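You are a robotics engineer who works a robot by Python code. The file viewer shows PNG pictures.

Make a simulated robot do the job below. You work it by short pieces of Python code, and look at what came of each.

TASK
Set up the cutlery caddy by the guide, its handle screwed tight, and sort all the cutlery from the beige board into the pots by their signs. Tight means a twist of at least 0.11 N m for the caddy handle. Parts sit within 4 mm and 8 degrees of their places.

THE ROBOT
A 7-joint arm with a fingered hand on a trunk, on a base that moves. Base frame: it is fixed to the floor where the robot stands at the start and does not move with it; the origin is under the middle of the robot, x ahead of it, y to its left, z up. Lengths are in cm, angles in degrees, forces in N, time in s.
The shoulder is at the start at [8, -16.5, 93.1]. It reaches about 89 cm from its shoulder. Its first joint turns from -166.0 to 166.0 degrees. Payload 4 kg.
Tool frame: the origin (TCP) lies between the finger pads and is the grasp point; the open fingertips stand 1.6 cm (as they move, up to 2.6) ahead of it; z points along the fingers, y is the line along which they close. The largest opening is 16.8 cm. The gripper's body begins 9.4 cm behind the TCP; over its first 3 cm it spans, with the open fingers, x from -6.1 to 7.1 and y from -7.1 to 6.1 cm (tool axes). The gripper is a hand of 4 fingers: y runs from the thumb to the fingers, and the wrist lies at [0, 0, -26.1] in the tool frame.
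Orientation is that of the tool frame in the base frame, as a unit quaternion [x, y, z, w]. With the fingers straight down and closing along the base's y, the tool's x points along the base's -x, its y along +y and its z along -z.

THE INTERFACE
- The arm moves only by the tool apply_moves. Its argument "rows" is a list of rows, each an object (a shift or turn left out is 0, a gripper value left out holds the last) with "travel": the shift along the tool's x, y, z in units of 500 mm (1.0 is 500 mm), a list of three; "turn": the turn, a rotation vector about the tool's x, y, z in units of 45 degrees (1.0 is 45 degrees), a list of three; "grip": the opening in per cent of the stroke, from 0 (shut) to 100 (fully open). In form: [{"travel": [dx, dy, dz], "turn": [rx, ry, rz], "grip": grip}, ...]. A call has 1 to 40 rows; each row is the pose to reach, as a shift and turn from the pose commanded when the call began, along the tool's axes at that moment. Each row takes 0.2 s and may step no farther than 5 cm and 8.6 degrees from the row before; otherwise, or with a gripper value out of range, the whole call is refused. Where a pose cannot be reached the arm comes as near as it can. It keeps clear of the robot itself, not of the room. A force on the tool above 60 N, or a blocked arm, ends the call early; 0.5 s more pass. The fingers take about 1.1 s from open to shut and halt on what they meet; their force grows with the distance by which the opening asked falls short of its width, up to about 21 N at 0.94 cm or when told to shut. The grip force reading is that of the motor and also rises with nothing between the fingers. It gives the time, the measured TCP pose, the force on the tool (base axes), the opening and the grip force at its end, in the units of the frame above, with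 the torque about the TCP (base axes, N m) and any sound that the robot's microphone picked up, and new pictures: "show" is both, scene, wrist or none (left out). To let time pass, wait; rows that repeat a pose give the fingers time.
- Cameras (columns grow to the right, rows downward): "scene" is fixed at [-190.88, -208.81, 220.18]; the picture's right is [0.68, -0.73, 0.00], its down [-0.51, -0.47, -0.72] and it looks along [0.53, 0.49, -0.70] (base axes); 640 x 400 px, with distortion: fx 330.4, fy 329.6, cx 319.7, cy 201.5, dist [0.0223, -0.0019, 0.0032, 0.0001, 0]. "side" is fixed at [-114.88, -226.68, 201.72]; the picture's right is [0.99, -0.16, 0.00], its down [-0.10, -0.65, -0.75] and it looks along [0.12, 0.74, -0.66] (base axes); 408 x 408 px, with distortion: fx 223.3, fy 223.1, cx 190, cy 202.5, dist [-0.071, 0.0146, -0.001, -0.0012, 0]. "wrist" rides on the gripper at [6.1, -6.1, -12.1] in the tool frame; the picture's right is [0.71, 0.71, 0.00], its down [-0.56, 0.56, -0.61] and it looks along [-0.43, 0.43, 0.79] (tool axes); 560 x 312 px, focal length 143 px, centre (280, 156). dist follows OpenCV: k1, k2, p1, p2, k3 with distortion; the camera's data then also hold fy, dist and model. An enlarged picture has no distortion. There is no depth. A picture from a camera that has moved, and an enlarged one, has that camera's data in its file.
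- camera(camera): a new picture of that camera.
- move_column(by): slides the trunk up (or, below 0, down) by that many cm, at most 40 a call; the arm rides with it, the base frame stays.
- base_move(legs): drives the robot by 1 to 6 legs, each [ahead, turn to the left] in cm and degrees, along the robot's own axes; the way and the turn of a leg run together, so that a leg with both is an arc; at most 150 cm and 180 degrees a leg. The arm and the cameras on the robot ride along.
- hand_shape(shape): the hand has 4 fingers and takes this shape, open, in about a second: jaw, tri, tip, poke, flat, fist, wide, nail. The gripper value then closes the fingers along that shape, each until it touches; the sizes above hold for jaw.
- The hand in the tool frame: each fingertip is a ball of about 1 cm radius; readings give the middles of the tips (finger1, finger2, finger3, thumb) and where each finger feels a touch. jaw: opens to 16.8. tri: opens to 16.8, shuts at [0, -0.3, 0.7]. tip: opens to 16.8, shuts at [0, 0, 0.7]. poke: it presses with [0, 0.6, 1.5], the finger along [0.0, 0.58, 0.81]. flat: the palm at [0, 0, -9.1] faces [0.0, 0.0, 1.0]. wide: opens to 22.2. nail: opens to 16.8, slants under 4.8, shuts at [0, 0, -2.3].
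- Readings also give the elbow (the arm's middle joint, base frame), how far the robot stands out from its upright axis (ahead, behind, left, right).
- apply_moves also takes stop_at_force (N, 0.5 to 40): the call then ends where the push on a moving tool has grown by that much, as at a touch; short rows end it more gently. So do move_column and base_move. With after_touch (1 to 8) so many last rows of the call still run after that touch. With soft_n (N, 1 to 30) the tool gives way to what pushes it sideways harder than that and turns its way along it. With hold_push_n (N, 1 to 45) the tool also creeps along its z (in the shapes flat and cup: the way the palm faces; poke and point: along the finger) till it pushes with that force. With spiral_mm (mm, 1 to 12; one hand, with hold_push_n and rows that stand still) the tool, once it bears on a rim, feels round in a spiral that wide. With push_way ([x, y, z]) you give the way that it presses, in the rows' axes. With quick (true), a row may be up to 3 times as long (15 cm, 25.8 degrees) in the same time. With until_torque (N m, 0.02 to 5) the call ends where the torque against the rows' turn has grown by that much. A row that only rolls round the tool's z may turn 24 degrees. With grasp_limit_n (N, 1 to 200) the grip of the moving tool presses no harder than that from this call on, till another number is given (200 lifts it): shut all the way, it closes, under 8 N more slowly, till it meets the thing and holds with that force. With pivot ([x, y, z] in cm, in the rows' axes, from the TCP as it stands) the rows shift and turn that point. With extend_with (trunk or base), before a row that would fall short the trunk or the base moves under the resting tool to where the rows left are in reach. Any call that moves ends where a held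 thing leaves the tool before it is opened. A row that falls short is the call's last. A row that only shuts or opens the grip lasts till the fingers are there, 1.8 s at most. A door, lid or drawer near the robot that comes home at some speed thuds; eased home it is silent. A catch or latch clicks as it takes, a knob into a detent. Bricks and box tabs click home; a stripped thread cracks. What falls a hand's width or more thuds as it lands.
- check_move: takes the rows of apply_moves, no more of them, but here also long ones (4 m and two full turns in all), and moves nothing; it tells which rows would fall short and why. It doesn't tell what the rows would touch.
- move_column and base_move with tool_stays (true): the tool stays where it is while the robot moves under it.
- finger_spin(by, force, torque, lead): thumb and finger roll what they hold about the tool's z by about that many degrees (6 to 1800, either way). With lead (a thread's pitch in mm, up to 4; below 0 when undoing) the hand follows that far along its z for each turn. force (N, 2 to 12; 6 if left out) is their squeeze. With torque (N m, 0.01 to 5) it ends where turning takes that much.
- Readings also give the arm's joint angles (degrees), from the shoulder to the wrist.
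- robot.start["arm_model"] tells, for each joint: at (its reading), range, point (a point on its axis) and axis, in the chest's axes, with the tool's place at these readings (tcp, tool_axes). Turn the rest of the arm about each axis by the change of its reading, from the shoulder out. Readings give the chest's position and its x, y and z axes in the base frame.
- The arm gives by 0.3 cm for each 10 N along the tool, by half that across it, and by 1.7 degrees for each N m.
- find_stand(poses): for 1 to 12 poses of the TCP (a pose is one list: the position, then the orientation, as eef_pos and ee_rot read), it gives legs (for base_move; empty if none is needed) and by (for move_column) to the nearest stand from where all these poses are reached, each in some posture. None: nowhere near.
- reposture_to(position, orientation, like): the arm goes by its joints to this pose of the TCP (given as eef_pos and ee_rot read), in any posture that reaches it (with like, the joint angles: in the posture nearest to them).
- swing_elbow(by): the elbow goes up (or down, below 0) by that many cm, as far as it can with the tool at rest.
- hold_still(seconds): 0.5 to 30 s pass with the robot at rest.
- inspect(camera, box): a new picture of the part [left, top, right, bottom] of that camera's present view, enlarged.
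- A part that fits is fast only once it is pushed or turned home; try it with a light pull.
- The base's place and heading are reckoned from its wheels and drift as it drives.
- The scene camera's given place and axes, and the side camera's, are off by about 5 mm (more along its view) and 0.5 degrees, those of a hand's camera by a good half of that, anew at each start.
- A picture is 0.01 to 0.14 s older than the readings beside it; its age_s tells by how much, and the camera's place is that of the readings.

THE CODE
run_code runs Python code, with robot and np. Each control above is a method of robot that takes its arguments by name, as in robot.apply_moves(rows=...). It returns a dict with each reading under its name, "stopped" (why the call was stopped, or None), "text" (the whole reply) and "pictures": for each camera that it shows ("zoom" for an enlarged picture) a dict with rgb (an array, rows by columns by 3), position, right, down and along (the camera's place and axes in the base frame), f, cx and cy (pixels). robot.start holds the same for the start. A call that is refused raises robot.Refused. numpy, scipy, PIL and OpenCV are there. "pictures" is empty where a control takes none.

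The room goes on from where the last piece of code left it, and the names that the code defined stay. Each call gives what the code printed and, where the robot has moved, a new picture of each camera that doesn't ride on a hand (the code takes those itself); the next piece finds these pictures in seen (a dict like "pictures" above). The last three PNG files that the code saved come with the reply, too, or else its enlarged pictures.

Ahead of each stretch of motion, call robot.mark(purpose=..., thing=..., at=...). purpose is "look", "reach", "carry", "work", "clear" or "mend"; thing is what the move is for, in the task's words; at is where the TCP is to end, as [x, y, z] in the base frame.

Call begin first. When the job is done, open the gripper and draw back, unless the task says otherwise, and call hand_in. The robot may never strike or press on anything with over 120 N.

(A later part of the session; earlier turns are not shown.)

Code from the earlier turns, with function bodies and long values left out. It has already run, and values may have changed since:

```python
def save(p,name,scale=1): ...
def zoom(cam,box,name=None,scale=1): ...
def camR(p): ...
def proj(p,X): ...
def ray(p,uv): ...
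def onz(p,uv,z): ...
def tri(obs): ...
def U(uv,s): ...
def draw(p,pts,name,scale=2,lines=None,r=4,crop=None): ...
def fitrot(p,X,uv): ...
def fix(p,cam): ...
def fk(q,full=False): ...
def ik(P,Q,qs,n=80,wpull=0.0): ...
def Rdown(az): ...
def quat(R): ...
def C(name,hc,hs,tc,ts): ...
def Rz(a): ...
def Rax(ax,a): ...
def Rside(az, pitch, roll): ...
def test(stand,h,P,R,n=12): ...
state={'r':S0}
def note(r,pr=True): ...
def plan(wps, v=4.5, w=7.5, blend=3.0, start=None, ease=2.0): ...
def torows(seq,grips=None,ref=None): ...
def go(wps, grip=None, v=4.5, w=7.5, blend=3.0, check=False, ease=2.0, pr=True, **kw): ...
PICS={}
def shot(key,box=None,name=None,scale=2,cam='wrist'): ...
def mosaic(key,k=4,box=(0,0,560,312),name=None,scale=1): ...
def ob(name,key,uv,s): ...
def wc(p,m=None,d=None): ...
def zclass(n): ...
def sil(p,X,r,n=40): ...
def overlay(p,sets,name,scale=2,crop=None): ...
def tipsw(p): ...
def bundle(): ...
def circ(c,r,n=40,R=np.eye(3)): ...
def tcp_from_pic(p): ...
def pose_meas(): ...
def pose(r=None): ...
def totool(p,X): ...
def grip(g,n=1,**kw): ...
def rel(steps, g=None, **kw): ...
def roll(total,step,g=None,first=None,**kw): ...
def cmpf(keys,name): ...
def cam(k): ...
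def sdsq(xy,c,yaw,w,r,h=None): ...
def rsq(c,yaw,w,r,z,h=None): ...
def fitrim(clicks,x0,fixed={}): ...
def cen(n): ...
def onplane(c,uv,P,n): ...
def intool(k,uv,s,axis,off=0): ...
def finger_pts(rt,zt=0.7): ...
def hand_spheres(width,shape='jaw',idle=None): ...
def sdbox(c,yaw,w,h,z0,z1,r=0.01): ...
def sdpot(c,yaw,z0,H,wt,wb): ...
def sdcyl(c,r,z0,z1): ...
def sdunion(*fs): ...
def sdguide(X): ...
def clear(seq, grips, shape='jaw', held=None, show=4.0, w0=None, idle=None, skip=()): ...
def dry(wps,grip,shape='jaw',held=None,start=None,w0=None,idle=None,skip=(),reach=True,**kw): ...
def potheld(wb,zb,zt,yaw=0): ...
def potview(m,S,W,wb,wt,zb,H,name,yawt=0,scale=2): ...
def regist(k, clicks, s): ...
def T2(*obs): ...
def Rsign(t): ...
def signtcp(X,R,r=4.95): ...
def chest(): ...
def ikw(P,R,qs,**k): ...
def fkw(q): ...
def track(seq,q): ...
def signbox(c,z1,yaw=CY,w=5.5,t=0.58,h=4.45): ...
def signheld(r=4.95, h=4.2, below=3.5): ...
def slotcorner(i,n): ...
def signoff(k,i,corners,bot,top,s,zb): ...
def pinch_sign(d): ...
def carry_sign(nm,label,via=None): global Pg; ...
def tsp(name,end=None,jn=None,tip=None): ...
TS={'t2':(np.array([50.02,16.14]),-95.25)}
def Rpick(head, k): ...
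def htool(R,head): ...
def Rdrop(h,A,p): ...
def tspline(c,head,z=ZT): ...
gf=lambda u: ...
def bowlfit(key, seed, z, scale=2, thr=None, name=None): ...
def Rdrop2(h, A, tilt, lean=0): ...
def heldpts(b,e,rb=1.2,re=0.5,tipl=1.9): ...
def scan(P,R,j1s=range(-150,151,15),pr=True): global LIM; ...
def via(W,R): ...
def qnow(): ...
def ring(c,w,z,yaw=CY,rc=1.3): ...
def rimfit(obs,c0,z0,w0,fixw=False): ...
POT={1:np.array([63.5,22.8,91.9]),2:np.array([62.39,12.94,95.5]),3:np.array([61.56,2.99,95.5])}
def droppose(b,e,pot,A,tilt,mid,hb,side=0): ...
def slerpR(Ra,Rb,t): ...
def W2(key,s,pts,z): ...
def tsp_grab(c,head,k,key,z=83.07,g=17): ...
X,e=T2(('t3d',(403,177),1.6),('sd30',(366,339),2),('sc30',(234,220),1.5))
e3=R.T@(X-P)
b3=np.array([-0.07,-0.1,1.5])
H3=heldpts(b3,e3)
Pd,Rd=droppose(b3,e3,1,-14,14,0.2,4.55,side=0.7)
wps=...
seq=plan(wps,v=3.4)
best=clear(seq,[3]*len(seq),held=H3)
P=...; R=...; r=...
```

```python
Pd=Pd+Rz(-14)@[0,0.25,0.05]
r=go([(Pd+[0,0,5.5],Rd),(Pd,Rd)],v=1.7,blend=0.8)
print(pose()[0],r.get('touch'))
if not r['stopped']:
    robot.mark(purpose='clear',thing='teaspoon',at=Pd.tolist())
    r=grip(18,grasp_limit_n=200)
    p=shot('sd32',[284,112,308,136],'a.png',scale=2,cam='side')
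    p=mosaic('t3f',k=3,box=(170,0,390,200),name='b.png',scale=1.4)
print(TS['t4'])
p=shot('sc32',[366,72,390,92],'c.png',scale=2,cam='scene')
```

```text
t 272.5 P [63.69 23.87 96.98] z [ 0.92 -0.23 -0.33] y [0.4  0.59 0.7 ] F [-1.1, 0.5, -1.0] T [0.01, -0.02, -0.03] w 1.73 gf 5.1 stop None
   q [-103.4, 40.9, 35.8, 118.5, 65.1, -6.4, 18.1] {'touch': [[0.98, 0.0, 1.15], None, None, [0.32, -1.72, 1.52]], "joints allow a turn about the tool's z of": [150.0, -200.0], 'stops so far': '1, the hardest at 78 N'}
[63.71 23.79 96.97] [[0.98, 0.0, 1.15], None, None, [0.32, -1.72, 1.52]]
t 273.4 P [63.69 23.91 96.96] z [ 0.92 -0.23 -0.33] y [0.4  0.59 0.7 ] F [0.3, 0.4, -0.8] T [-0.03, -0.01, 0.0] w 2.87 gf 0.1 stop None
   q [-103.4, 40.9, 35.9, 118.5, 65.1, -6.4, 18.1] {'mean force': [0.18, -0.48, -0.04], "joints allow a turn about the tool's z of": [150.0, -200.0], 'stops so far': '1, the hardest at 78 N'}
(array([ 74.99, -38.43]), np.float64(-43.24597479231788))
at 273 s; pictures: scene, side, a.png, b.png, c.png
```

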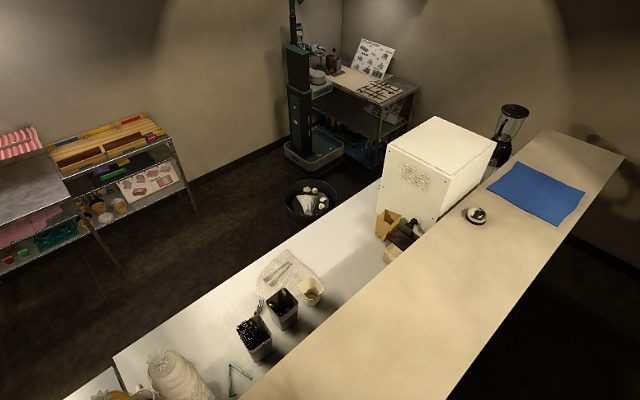

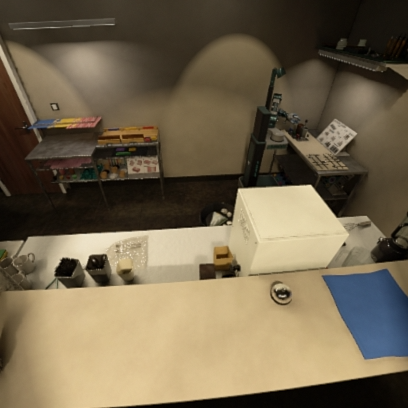

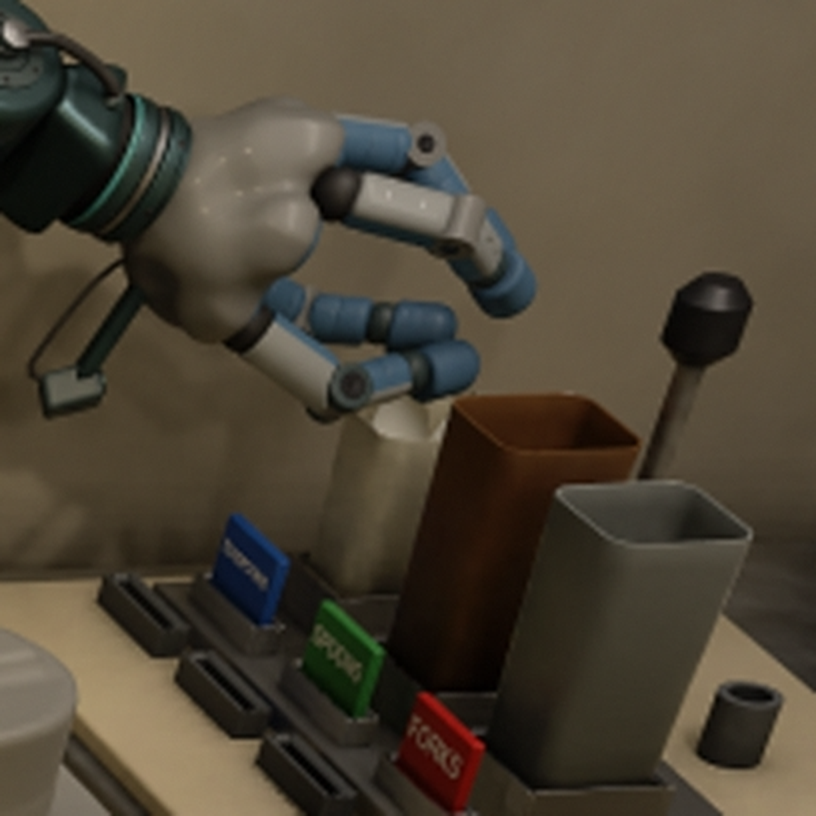

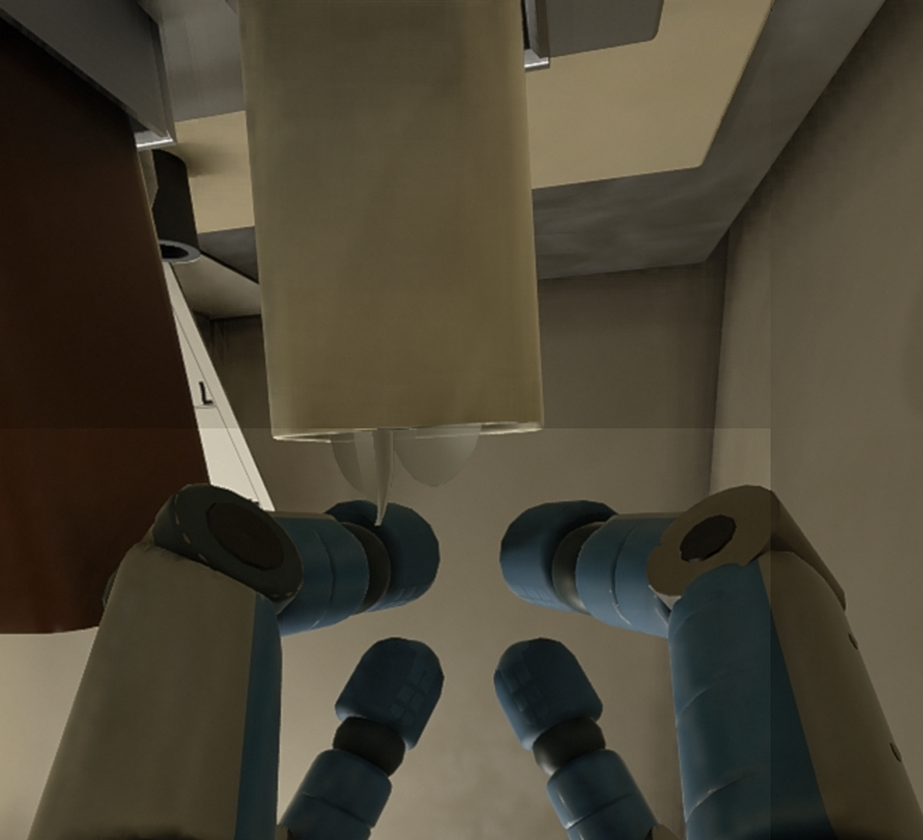

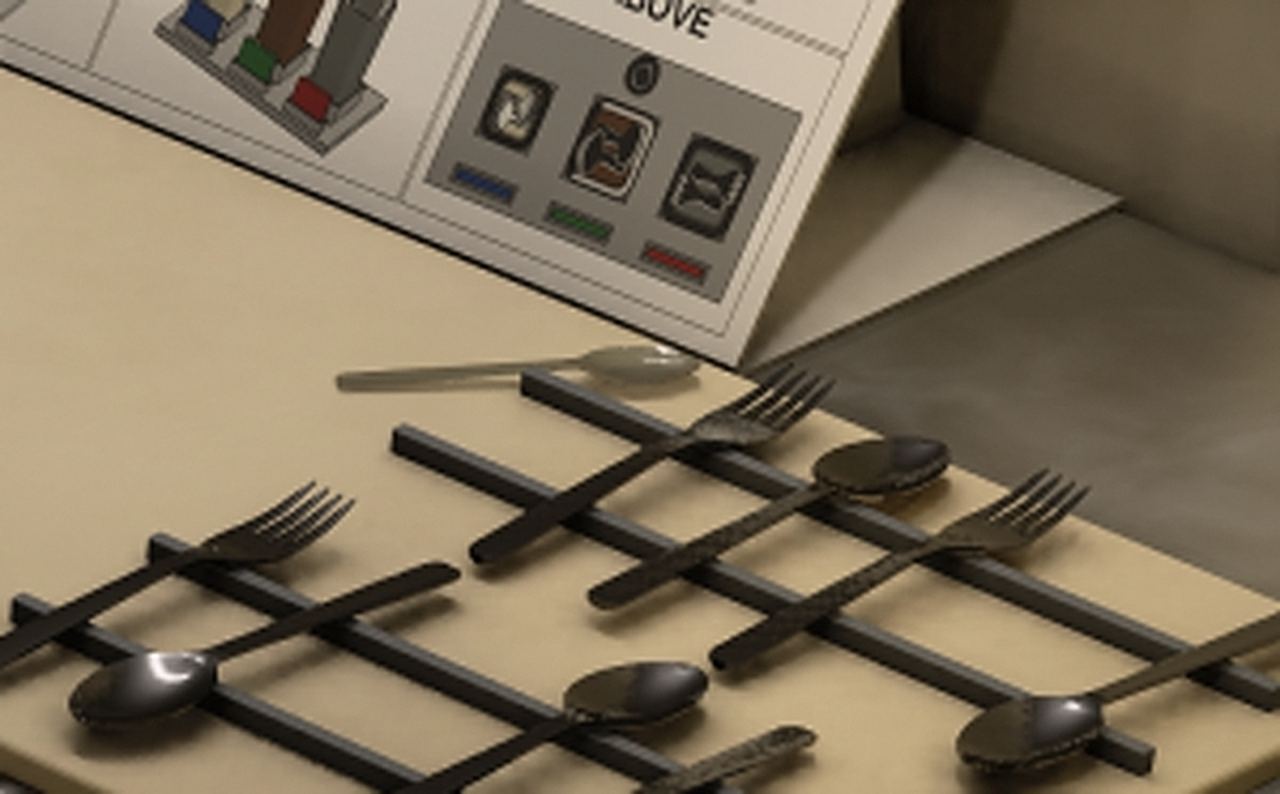

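```python
P,R=pose(); c4,h4=TS['t4']; Rp=Rpick(h4,2); tg=np.r_[c4[:2],83.07]
wps=[(P+[-1.5,0.3,4.2],R),(np.array([59,12,104.5]),slerpR(R,Rp,0.3)),(np.array([61,-8,103.]),slerpR(R,Rp,0.65)),(np.array([72,-35,95.]),slerpR(R,Rp,0.98)),(tg+[-0.6,0.6,5.0],Rp)]
seq=dry(wps,15,v=4.2); print(np.round(track(seq+[(tg,Rp)],qnow())[::-3][::-1]))
clear([(tg,Rp,0)],[15],w0=2.5,skip=('board',));
```

```text
clear: {'inCream': (1.2, 'th', 0.3), 'cream': (2.9, 'th', 0.3), 'guide': (3.9, 'f2', 5.0)}
20 rows; every row is in reach
[[-104.   44.   15.  126.   58.    3.    8.    0.]
 [ -92.   57.  -14.  134.   36.   23.  -12.    0.]
 [ -67.   71.  -22.  132.    9.   40.  -27.    0.]
 [ -47.   73.   -7.  120.   -3.   49.  -35.    0.]
 [ -31.   64.   15.   99.   -3.   58.  -39.    0.]
 [ -15.   49.   37.   75.   -0.   67.  -40.    0.]
 [ -11.   45.   51.   70.   -0.   59.  -40.    0.]]
clear: {'guide': (0.8, 'f2', 0)}
at 273 s; pictures: scene, side
```

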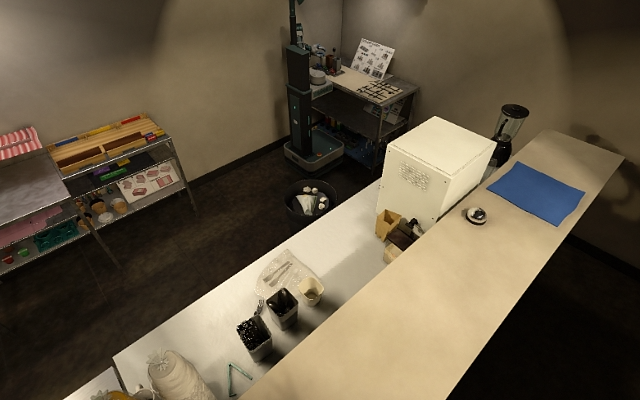

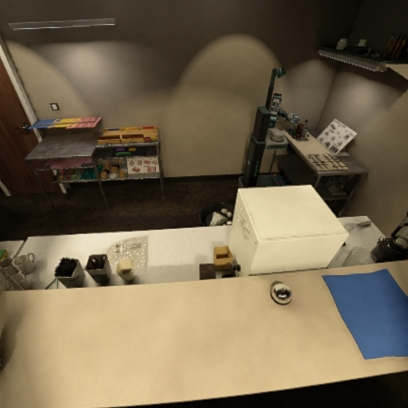

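```python
robot.mark(purpose='reach',thing='teaspoon',at=tg.tolist())
r=go(wps,grip=15,v=4.0)
p=mosaic('t4a',k=4,box=(110,10,400,220),name='a.png',scale=1.3)
p=shot('sd33',[312,144,340,172],'b.png',scale=2,cam='side')
print(pose()[0],r['fingertips'])
```

```text
t 278.5 P [ 74.4  -37.81  88.3 ] z [ 0.  0. -1.] y [1.   0.03 0.  ] F [0.3, 0.7, -0.3] T [0.0, 0.01, 0.0] w 2.55 gf 0.0 stop None
   q [-5.6, 38.1, 41.1, 76.7, -0.1, 62.2, -38.5] {"joints allow a turn about the tool's z of": [210.0, -140.0], 'stops so far': '1, the hardest at 78 N'}
[ 74.36 -37.87  88.18] [[2.21, 0.03, 0.56], [-0.02, 2.22, 0.58], [-2.22, -0.01, 0.66], [-0.03, -2.2, 0.72]]
at 278 s; pictures: scene, side, a.png, b.png
```

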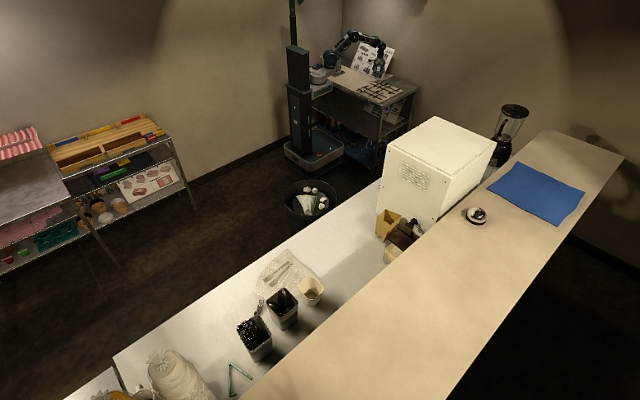

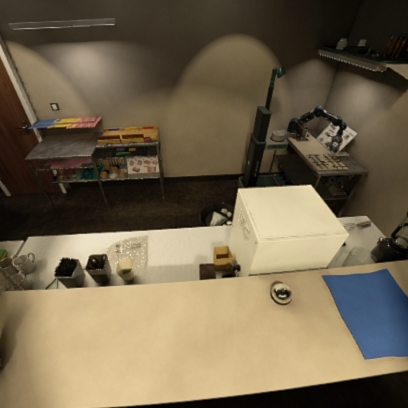

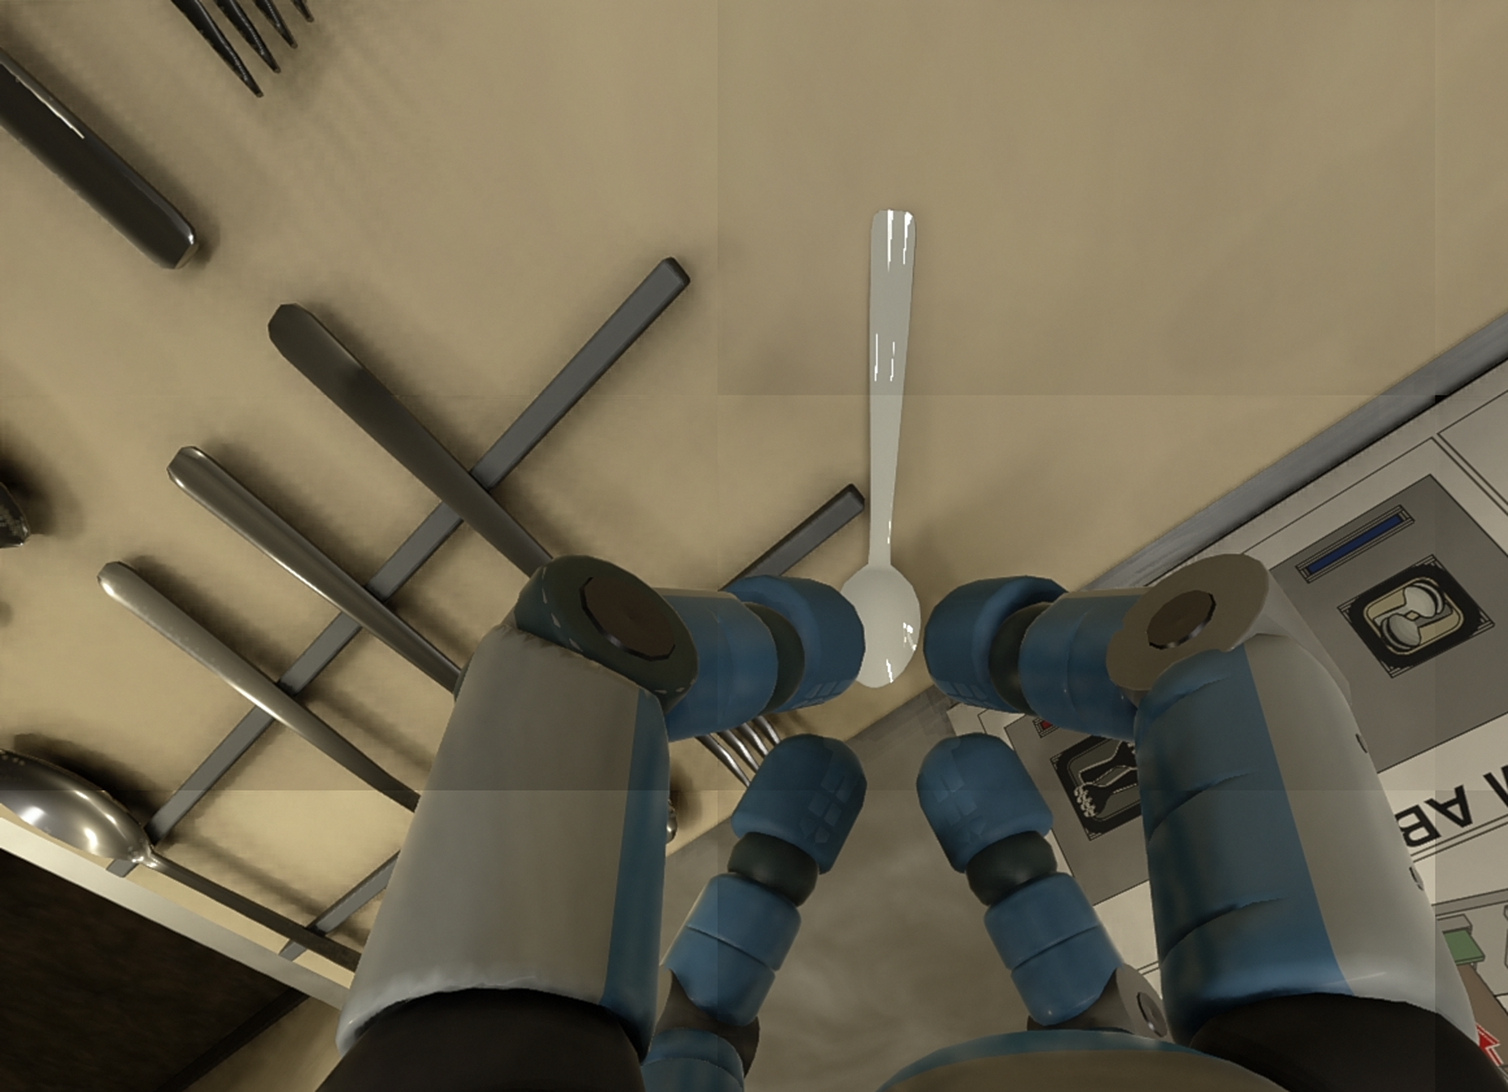

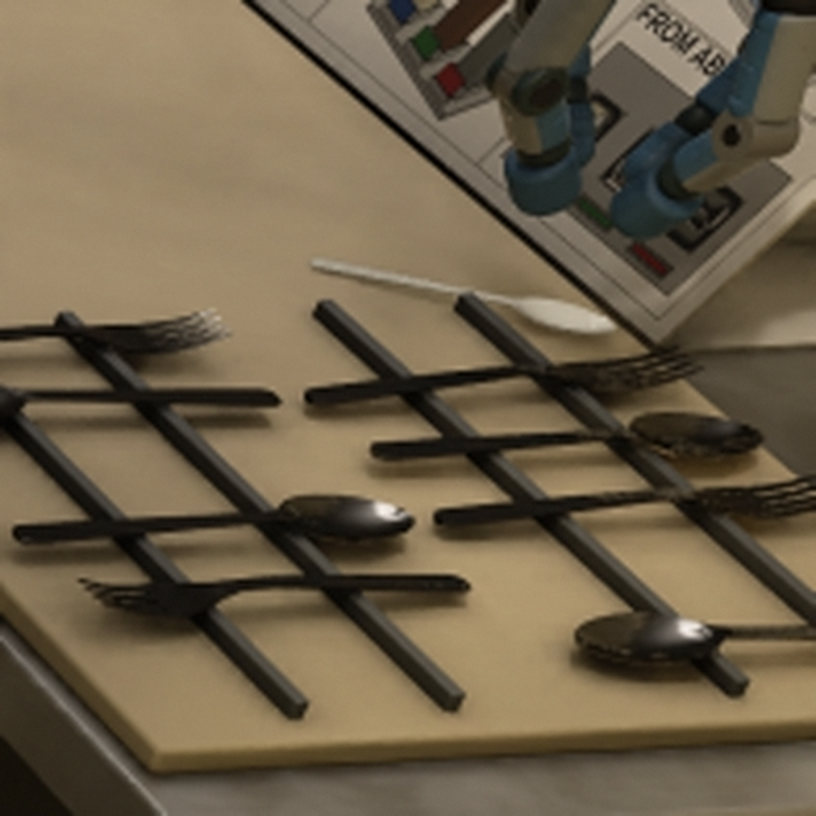

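```python
for z in(81.42,81.6):
    w=W2('t4a',1.3,[(873,687),(880,564),(892,209)],z); c=(w[0]+w[1])/2
    print(z,c,np.linalg.norm(w[0]-w[1]),np.linalg.norm(w[0]-w[2]),np.degrees(np.arctan2(*(w[0]-w[2])[1::-1])))
print('rail B end top',T2(('t4a',(856,499),1.3),('sd33',(466,296),2)),'rail A',T2(('t4a',(677,273),1.3),('sd33',(323,303),2)))
print('railB top edges',W2('t4a',1.3,[(846,490),(862,507),(730,585),(790,570)],81.75))
print('guide corner',T2(('t4a',(947,708),1.3),('sd33',(657,343),2)))
print('f3 end',T2(('t4a',(278,313),1.3),('sd33',(307,396),2)))
print('f3 tine',T2(('sc32',(793,364),2),('sd33',(668,349),2)),T2(('sc32',(835,380),2),('sd33',(702,368),2)))
print('tines on z 82.5',W2('t4a',1.3,[(765,720),(778,738),(705,737)],82.4))
print('board back edge',W2('t4a',1.3,[(935,688),(850,740),(1095,582)],80.9))
```

```text
81.42 [ 74.75 -38.79  81.42] 3.789854981406142 11.276374746523116 -45.10164435520295
81.6 [ 74.69 -38.73  81.6 ] 3.753101505811889 11.167018065048122 -45.10164435520289
rail B end top (array([ 71.83, -36.75,  81.45]), array([0.06, 0.06])) rail A (array([ 65.87, -36.22,  81.43]), array([0.02, 0.02]))
railB top edges [[ 71.4  -36.66  81.75]
 [ 71.96 -36.66  81.75]
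 [ 71.09 -40.62  81.75]
 [ 71.87 -39.16  81.75]]
guide corner (array([ 78.95, -39.58,  80.11]), array([0.1, 0.1]))
f3 end (array([ 60.54, -43.05,  81.51]), array([0.02, 0.02]))
f3 tine (array([ 74.69, -44.42,  83.15]), array([0.17, 0.17])) (array([ 75.73, -45.33,  82.64]), array([0.12, 0.12]))
tines on z 82.5 [[ 74.34 -42.76  82.4 ]
 [ 75.02 -42.96  82.4 ]
 [ 73.55 -44.49  82.4 ]]
board back edge [[ 77.6  -39.03  80.9 ]
 [ 77.25 -42.27  80.9 ]
 [ 77.97 -33.61  80.9 ]]
at 278 s; pictures: none, as the robot has not moved
```

```python
r=tsp_grab((74.82,-38.75),-45,2,'t4b',g=12)
```

```text
t 281.7 P [ 75.09 -38.7   83.18] z [-0.  0. -1.] y [ 1. -0. -0.] F [-0.4, 0.7, 2.7] T [0.02, 0.08, 0.01] w 1.96 gf 0.1 stop stopped in row 7: the force on the tool changed by as much as was asked; the commanded pose now lies on the row's line, as far along as the tool got
   q [-4.0, 36.5, 48.2, 74.7, -0.1, 57.5, -36.2] {'touch': [[1.45, -0.29, 1.23], None, None, [0.18, -1.68, 1.51]], "joints allow a turn about the tool's z of": [210.0, -140.0], 'stops so far': '1, the hardest at 78 N', 'stopped in row 7': "the force on the tool changed by as much as was asked; the commanded pose now lies on the row's line, as far along as the tool got"}
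[ 75.01 -38.82  83.22] [[1.45, -0.29, 1.23], None, None, [0.18, -1.68, 1.51]]
at 282 s; pictures: scene, side
```

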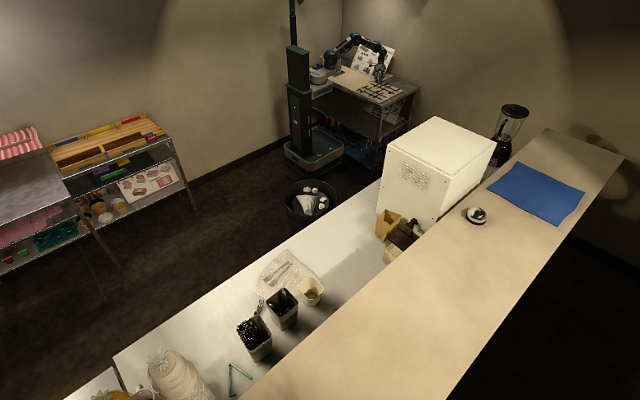

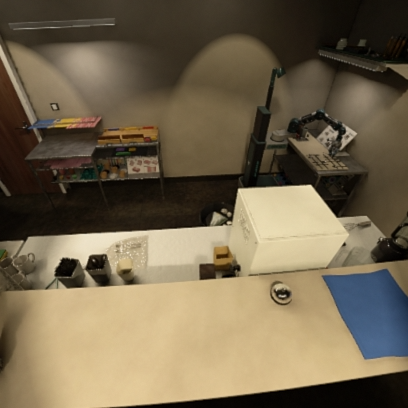

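```python
print(state['r']['fingertips'])
p=mosaic('t4b',k=4,box=(200,60,360,190),name='a.png',scale=2)
```

```text
[[2.03, -0.01, 0.79], [-0.06, 1.9, 0.74], [-1.9, 0.05, 0.56], [-0.04, -1.96, 0.75]]
at 282 s; pictures: a.png
```

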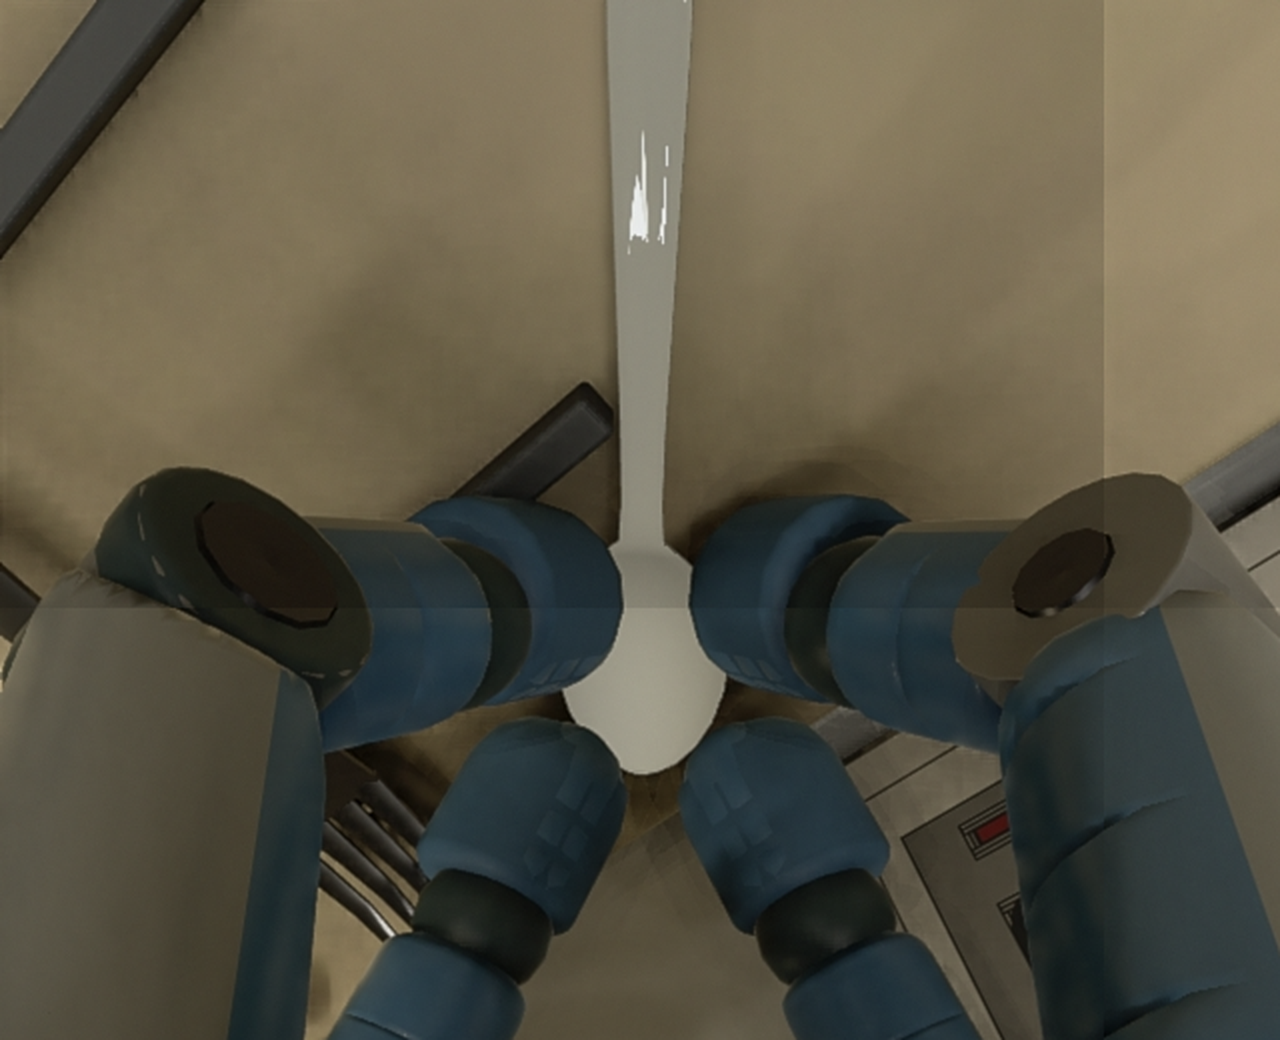

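```python
r=rel([(-0.15,0.12,-0.06)]*5,g=0,grasp_limit_n=5)
print(pose()[0],r['fingertips'],r.get('touch'))
p=mosaic('t4c',k=3,box=(190,0,370,200),name='a.png',scale=1.4)
if r['grip_force']>3 and r.get('touch') and sum(t is not None for t in r['touch'])>=3:
    P,R=pose()
    robot.mark(purpose='carry',thing='teaspoon',at=[float(P[0]),float(P[1]),float(P[2]+5)])
    r=rel([(0,0,0.3),(0,0,0.8),(0,0,1.6),(-0.1,0.1,2.6),(-0.2,0.2,3.8),(-0.3,0.3,5.0)])
    print(r['fingertips'],r.get('touch'))
    p=mosaic('t4d',k=3,box=(190,0,370,200),name='a.png',scale=1.6)
    p=shot('sd34',[312,140,340,168],'b.png',scale=2,cam='side')
    p=shot('sc34',[362,64,392,88],'c.png',scale=1.5,cam='scene')
```

```text
t 283.1 P [ 74.77 -38.77  83.27] z [-0.  0. -1.] y [ 1. -0. -0.] F [0.3, -0.4, 4.4] T [0.03, 0.02, -0.02] w 1.07 gf 5.4 stop None
   q [-4.3, 37.1, 47.5, 75.7, 0.0, 57.0, -36.4] {'mean force': [0.4, -0.35, 4.6], 'touch': [[1.47, -0.32, 1.41], [-0.17, 1.45, 1.54], [-1.42, 0.39, 1.45], [0.27, -1.39, 1.61]], "joints allow a turn about the tool's z of": [210.0, -140.0], 'stops so far': '1, the hardest at 78 N'}
[ 74.73 -38.77  83.28] [[1.5, 0.07, 0.48], [-0.02, 1.36, 0.51], [-1.11, -0.03, 0.69], [-0.03, -1.48, 0.71]] [[1.47, -0.32, 1.41], [-0.17, 1.45, 1.54], [-1.42, 0.39, 1.45], [0.27, -1.39, 1.61]]
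t 284.8 P [ 74.39 -38.41  88.13] z [-0.  0. -1.] y [ 1. -0. -0.] F [0.3, 0.1, 0.8] T [0.01, 0.01, -0.02] w 1.08 gf 3.5 stop None
   q [-4.1, 36.7, 41.6, 75.7, -0.1, 62.9, -36.3] {'touch': [[1.62, -0.39, 1.51], [-0.13, 1.44, 1.49], [-1.41, 0.42, 1.49], [0.16, -1.41, 1.58]], "joints allow a turn about the tool's z of": [210.0, -140.0], 'stops so far': '1, the hardest at 78 N'}
[[1.5, 0.07, 0.48], [-0.08, 1.39, 0.56], [-1.22, -0.06, 0.56], [-0.03, -1.48, 0.71]] [[1.62, -0.39, 1.51], [-0.13, 1.44, 1.49], [-1.41, 0.42, 1.49], [0.16, -1.41, 1.58]]
at 285 s; pictures: scene, side, a.png, b.png, c.png
```

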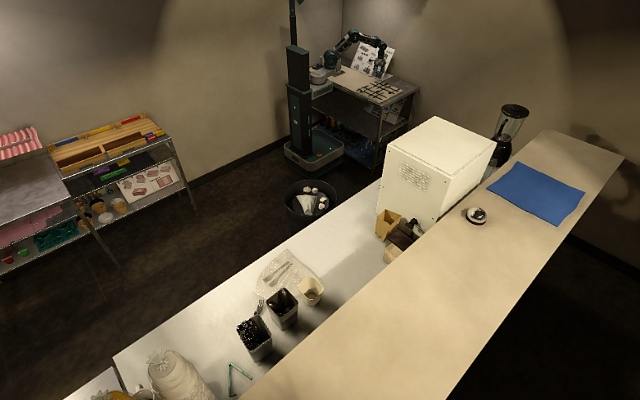

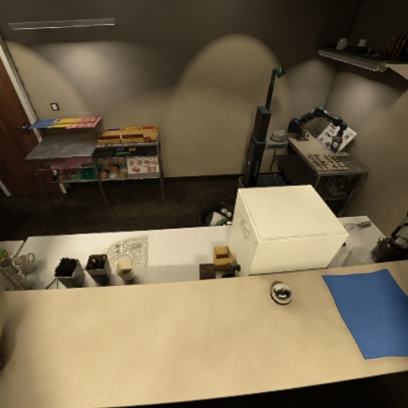

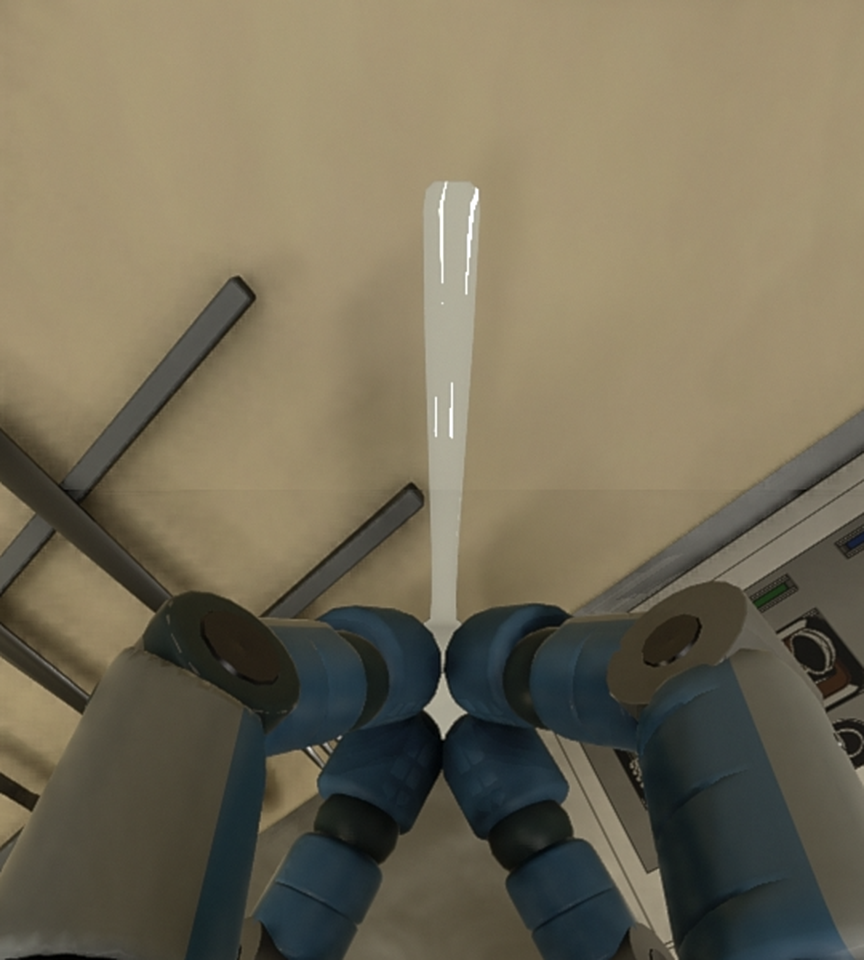

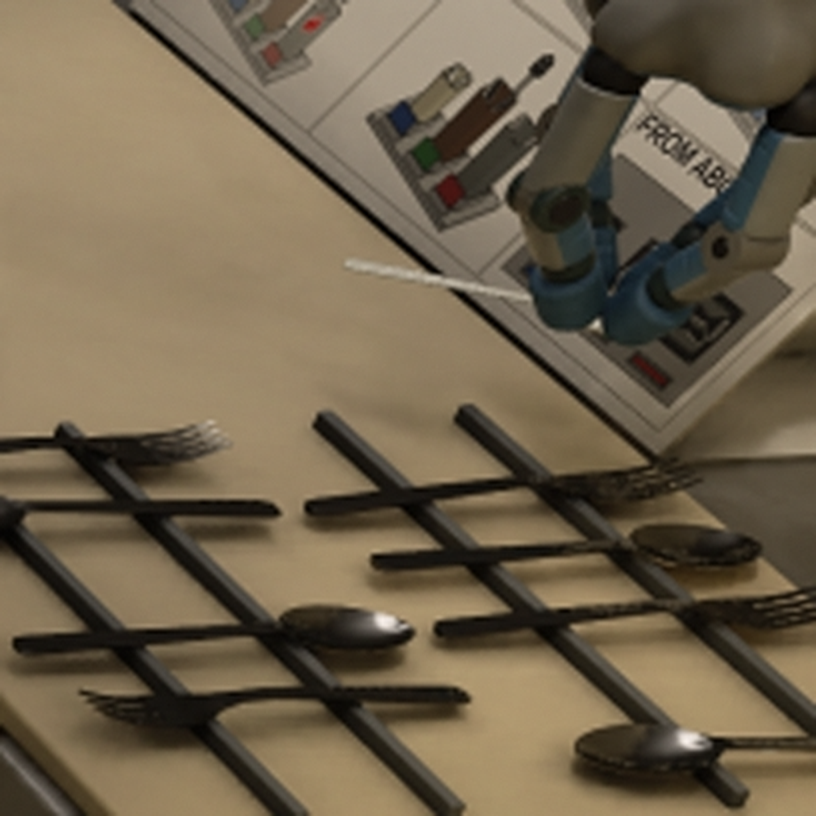

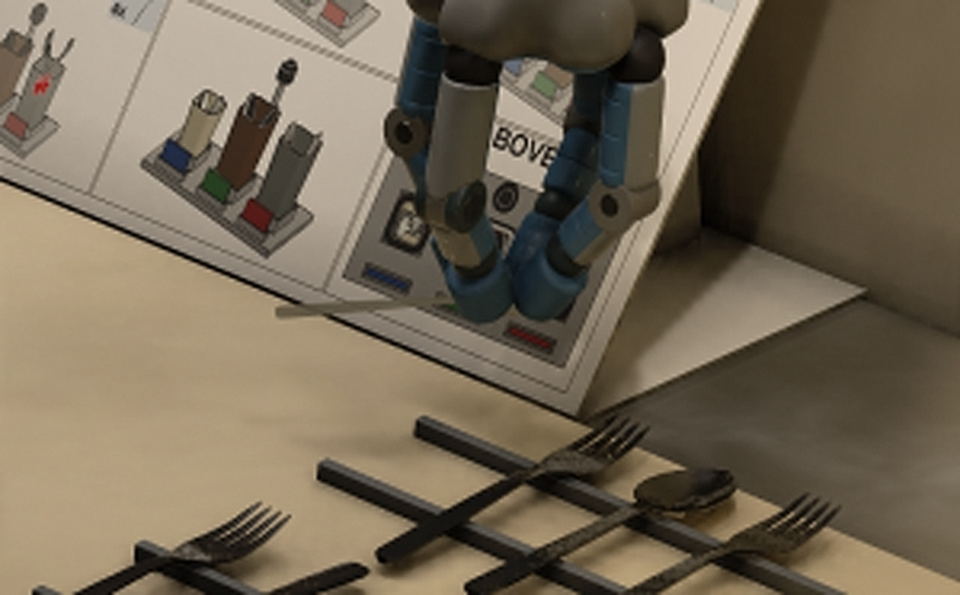

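```python
X,e=T2(('t4d',(452,182),1.6),('sd34',(345,263),2),('sc34',(276,313),1.5)); P,R=pose(); e4=R.T@(X-P); b4=np.array([0,0,1.55]); print(X,e,e4,np.linalg.norm(e4-b4))
H4=heldpts(b4,e4)
Pd,Rd=droppose(b4,e4,1,-14,12,-0.1,4.6,side=1.0)
wps=[(np.array([71,-34,97.]),slerpR(R,Rd,0.03)),(np.array([63,-9,106.]),slerpR(R,Rd,0.22)),(np.array([60,11,109.5]),slerpR(R,Rd,0.55)),(Pd+[-1.5,-1,11],slerpR(R,Rd,0.9)),(Pd+[0,0,7.2],Rd)]
seq=dry(wps,3,held=H4,v=3.8); print(np.round(track(seq+[(Pd,Rd)],qnow())[::-3][::-1]))
p=mosaic('m4',k=4,box=(0,0,280,312),name='a.png',scale=1)
```

```text
[ 67.88 -31.86  85.85] [0.08 0.11 0.07] [ 6.56 -6.48  2.31] 9.253118309101456
clear: {'inCream': (1.0, 'held', 5.0), 'cream': (2.7, 'held', 5.0)}
23 rows; every row is in reach
[[ -8.  41.  29.  84.  -1.  66. -37.   0.]
 [-19.  48.  10. 101.  -1.  63. -34.   0.]
 [-31.  52.  -7. 114.   1.  62. -30.   0.]
 [-47.  50. -19. 120.  12.  61. -25.   0.]
 [-70.  44. -20. 123.  35.  49. -22.   0.]
 [-88.  35.  -8. 121.  54.  32. -13.   0.]
 [-96.  28.  13. 122.  66.   9.   1.   0.]
 [-96.  29.  37. 124.  70.  -6.  23.   0.]]
at 285 s; pictures: scene, side, a.png
```

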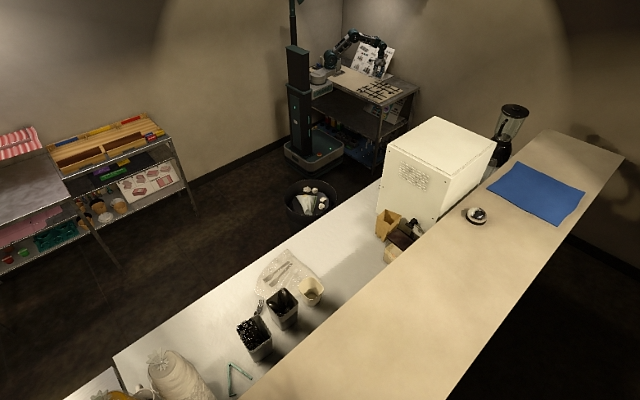

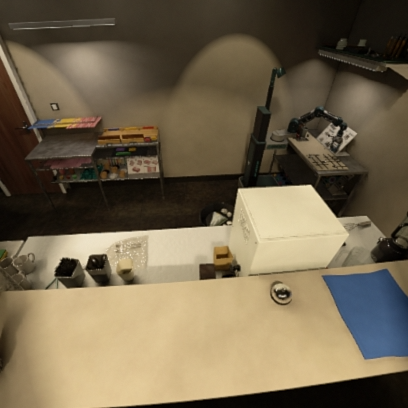

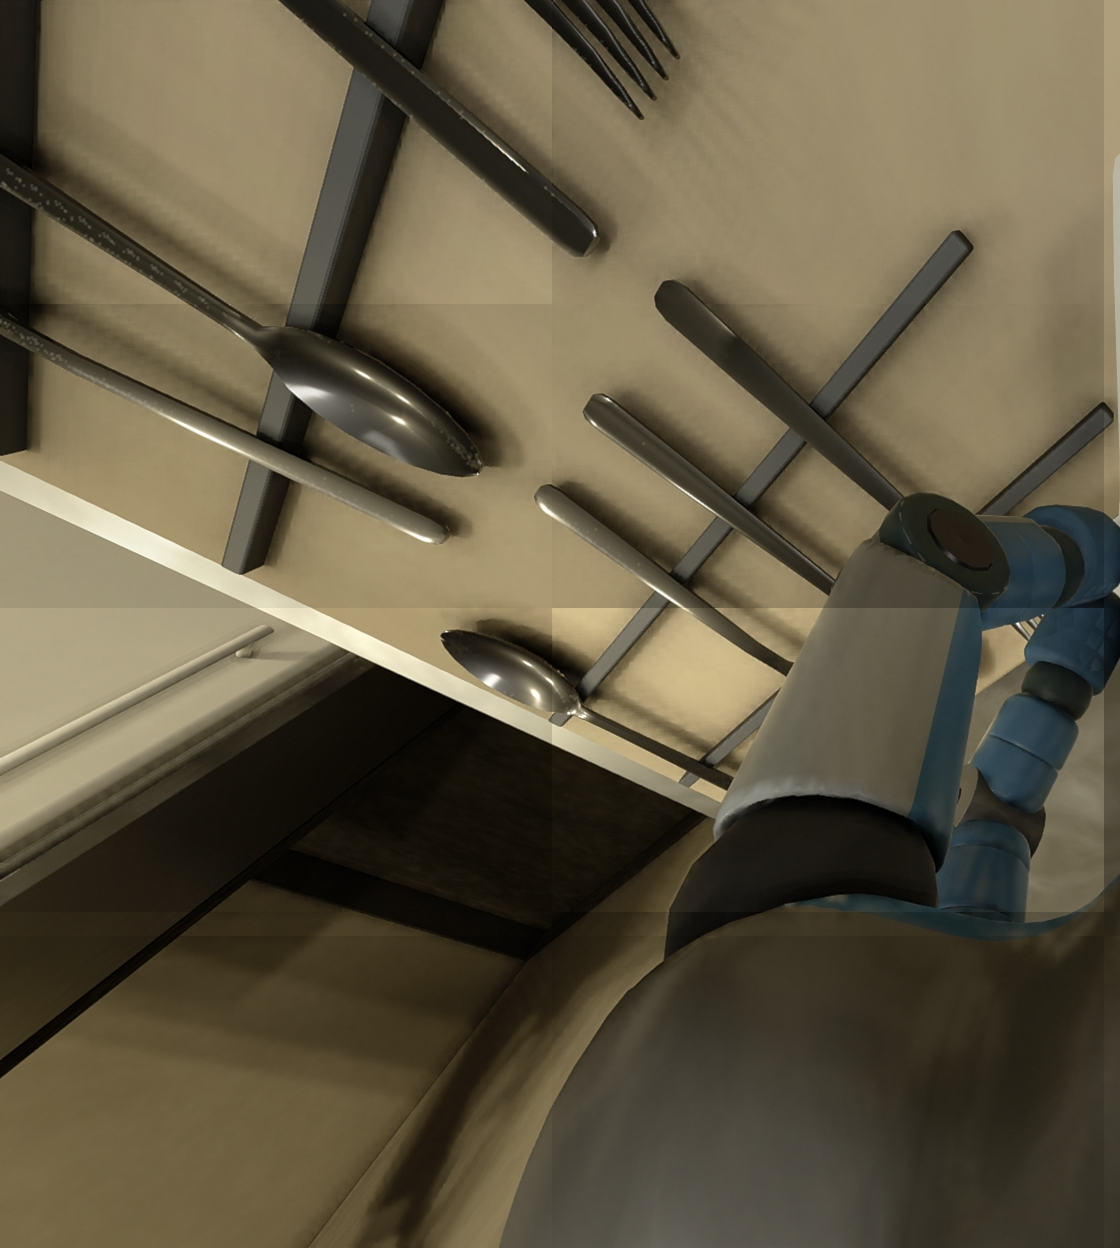

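```python
robot.mark(purpose='carry',thing='teaspoon',at=Pd.tolist())
r=go(wps,v=3.6)
print(r['fingertips'],r.get('touch'),pose()[0],Pd)
p=mosaic('t4e',k=3,box=(170,0,390,200))
p=shot('sd35',[284,112,308,136],'b.png',scale=2,cam='side')
P,R=pose()
overlay(PICS['t4e'],[(cam('t4e'),[ring(POT[1],5.4,91.9)],'red'),(cam('t4e'),[np.array([P+R@b4,P+R@e4,P+R@e4-[0,0,7]])],'lime')],'a.png',1.6)
```

```text
t 290.0 P [ 63.29  24.2  103.83] z [ 0.93 -0.23 -0.29] y [0.36 0.64 0.67] F [0.4, 0.0, 0.5] T [0.02, 0.0, 0.02] w 1.08 gf 5.0 stop None
   q [-93.8, 24.7, 24.0, 123.7, 70.0, -0.2, 10.7] {'touch': [[1.61, -0.31, 1.51], [-0.44, 1.35, 1.37], None, [0.03, -1.09, 1.37]], "joints allow a turn about the tool's z of": [170.0, -190.0], 'stops so far': '1, the hardest at 78 N'}
[[1.5, 0.07, 0.48], [-0.03, 1.39, 0.49], [-1.05, -0.01, 0.62], [-0.03, -1.2, 0.66]] [[1.61, -0.31, 1.51], [-0.44, 1.35, 1.37], None, [0.03, -1.09, 1.37]] [ 63.3   24.14 103.88] [63.14 23.92 96.95]
at 290 s; pictures: scene, side, b.png, a.png
```

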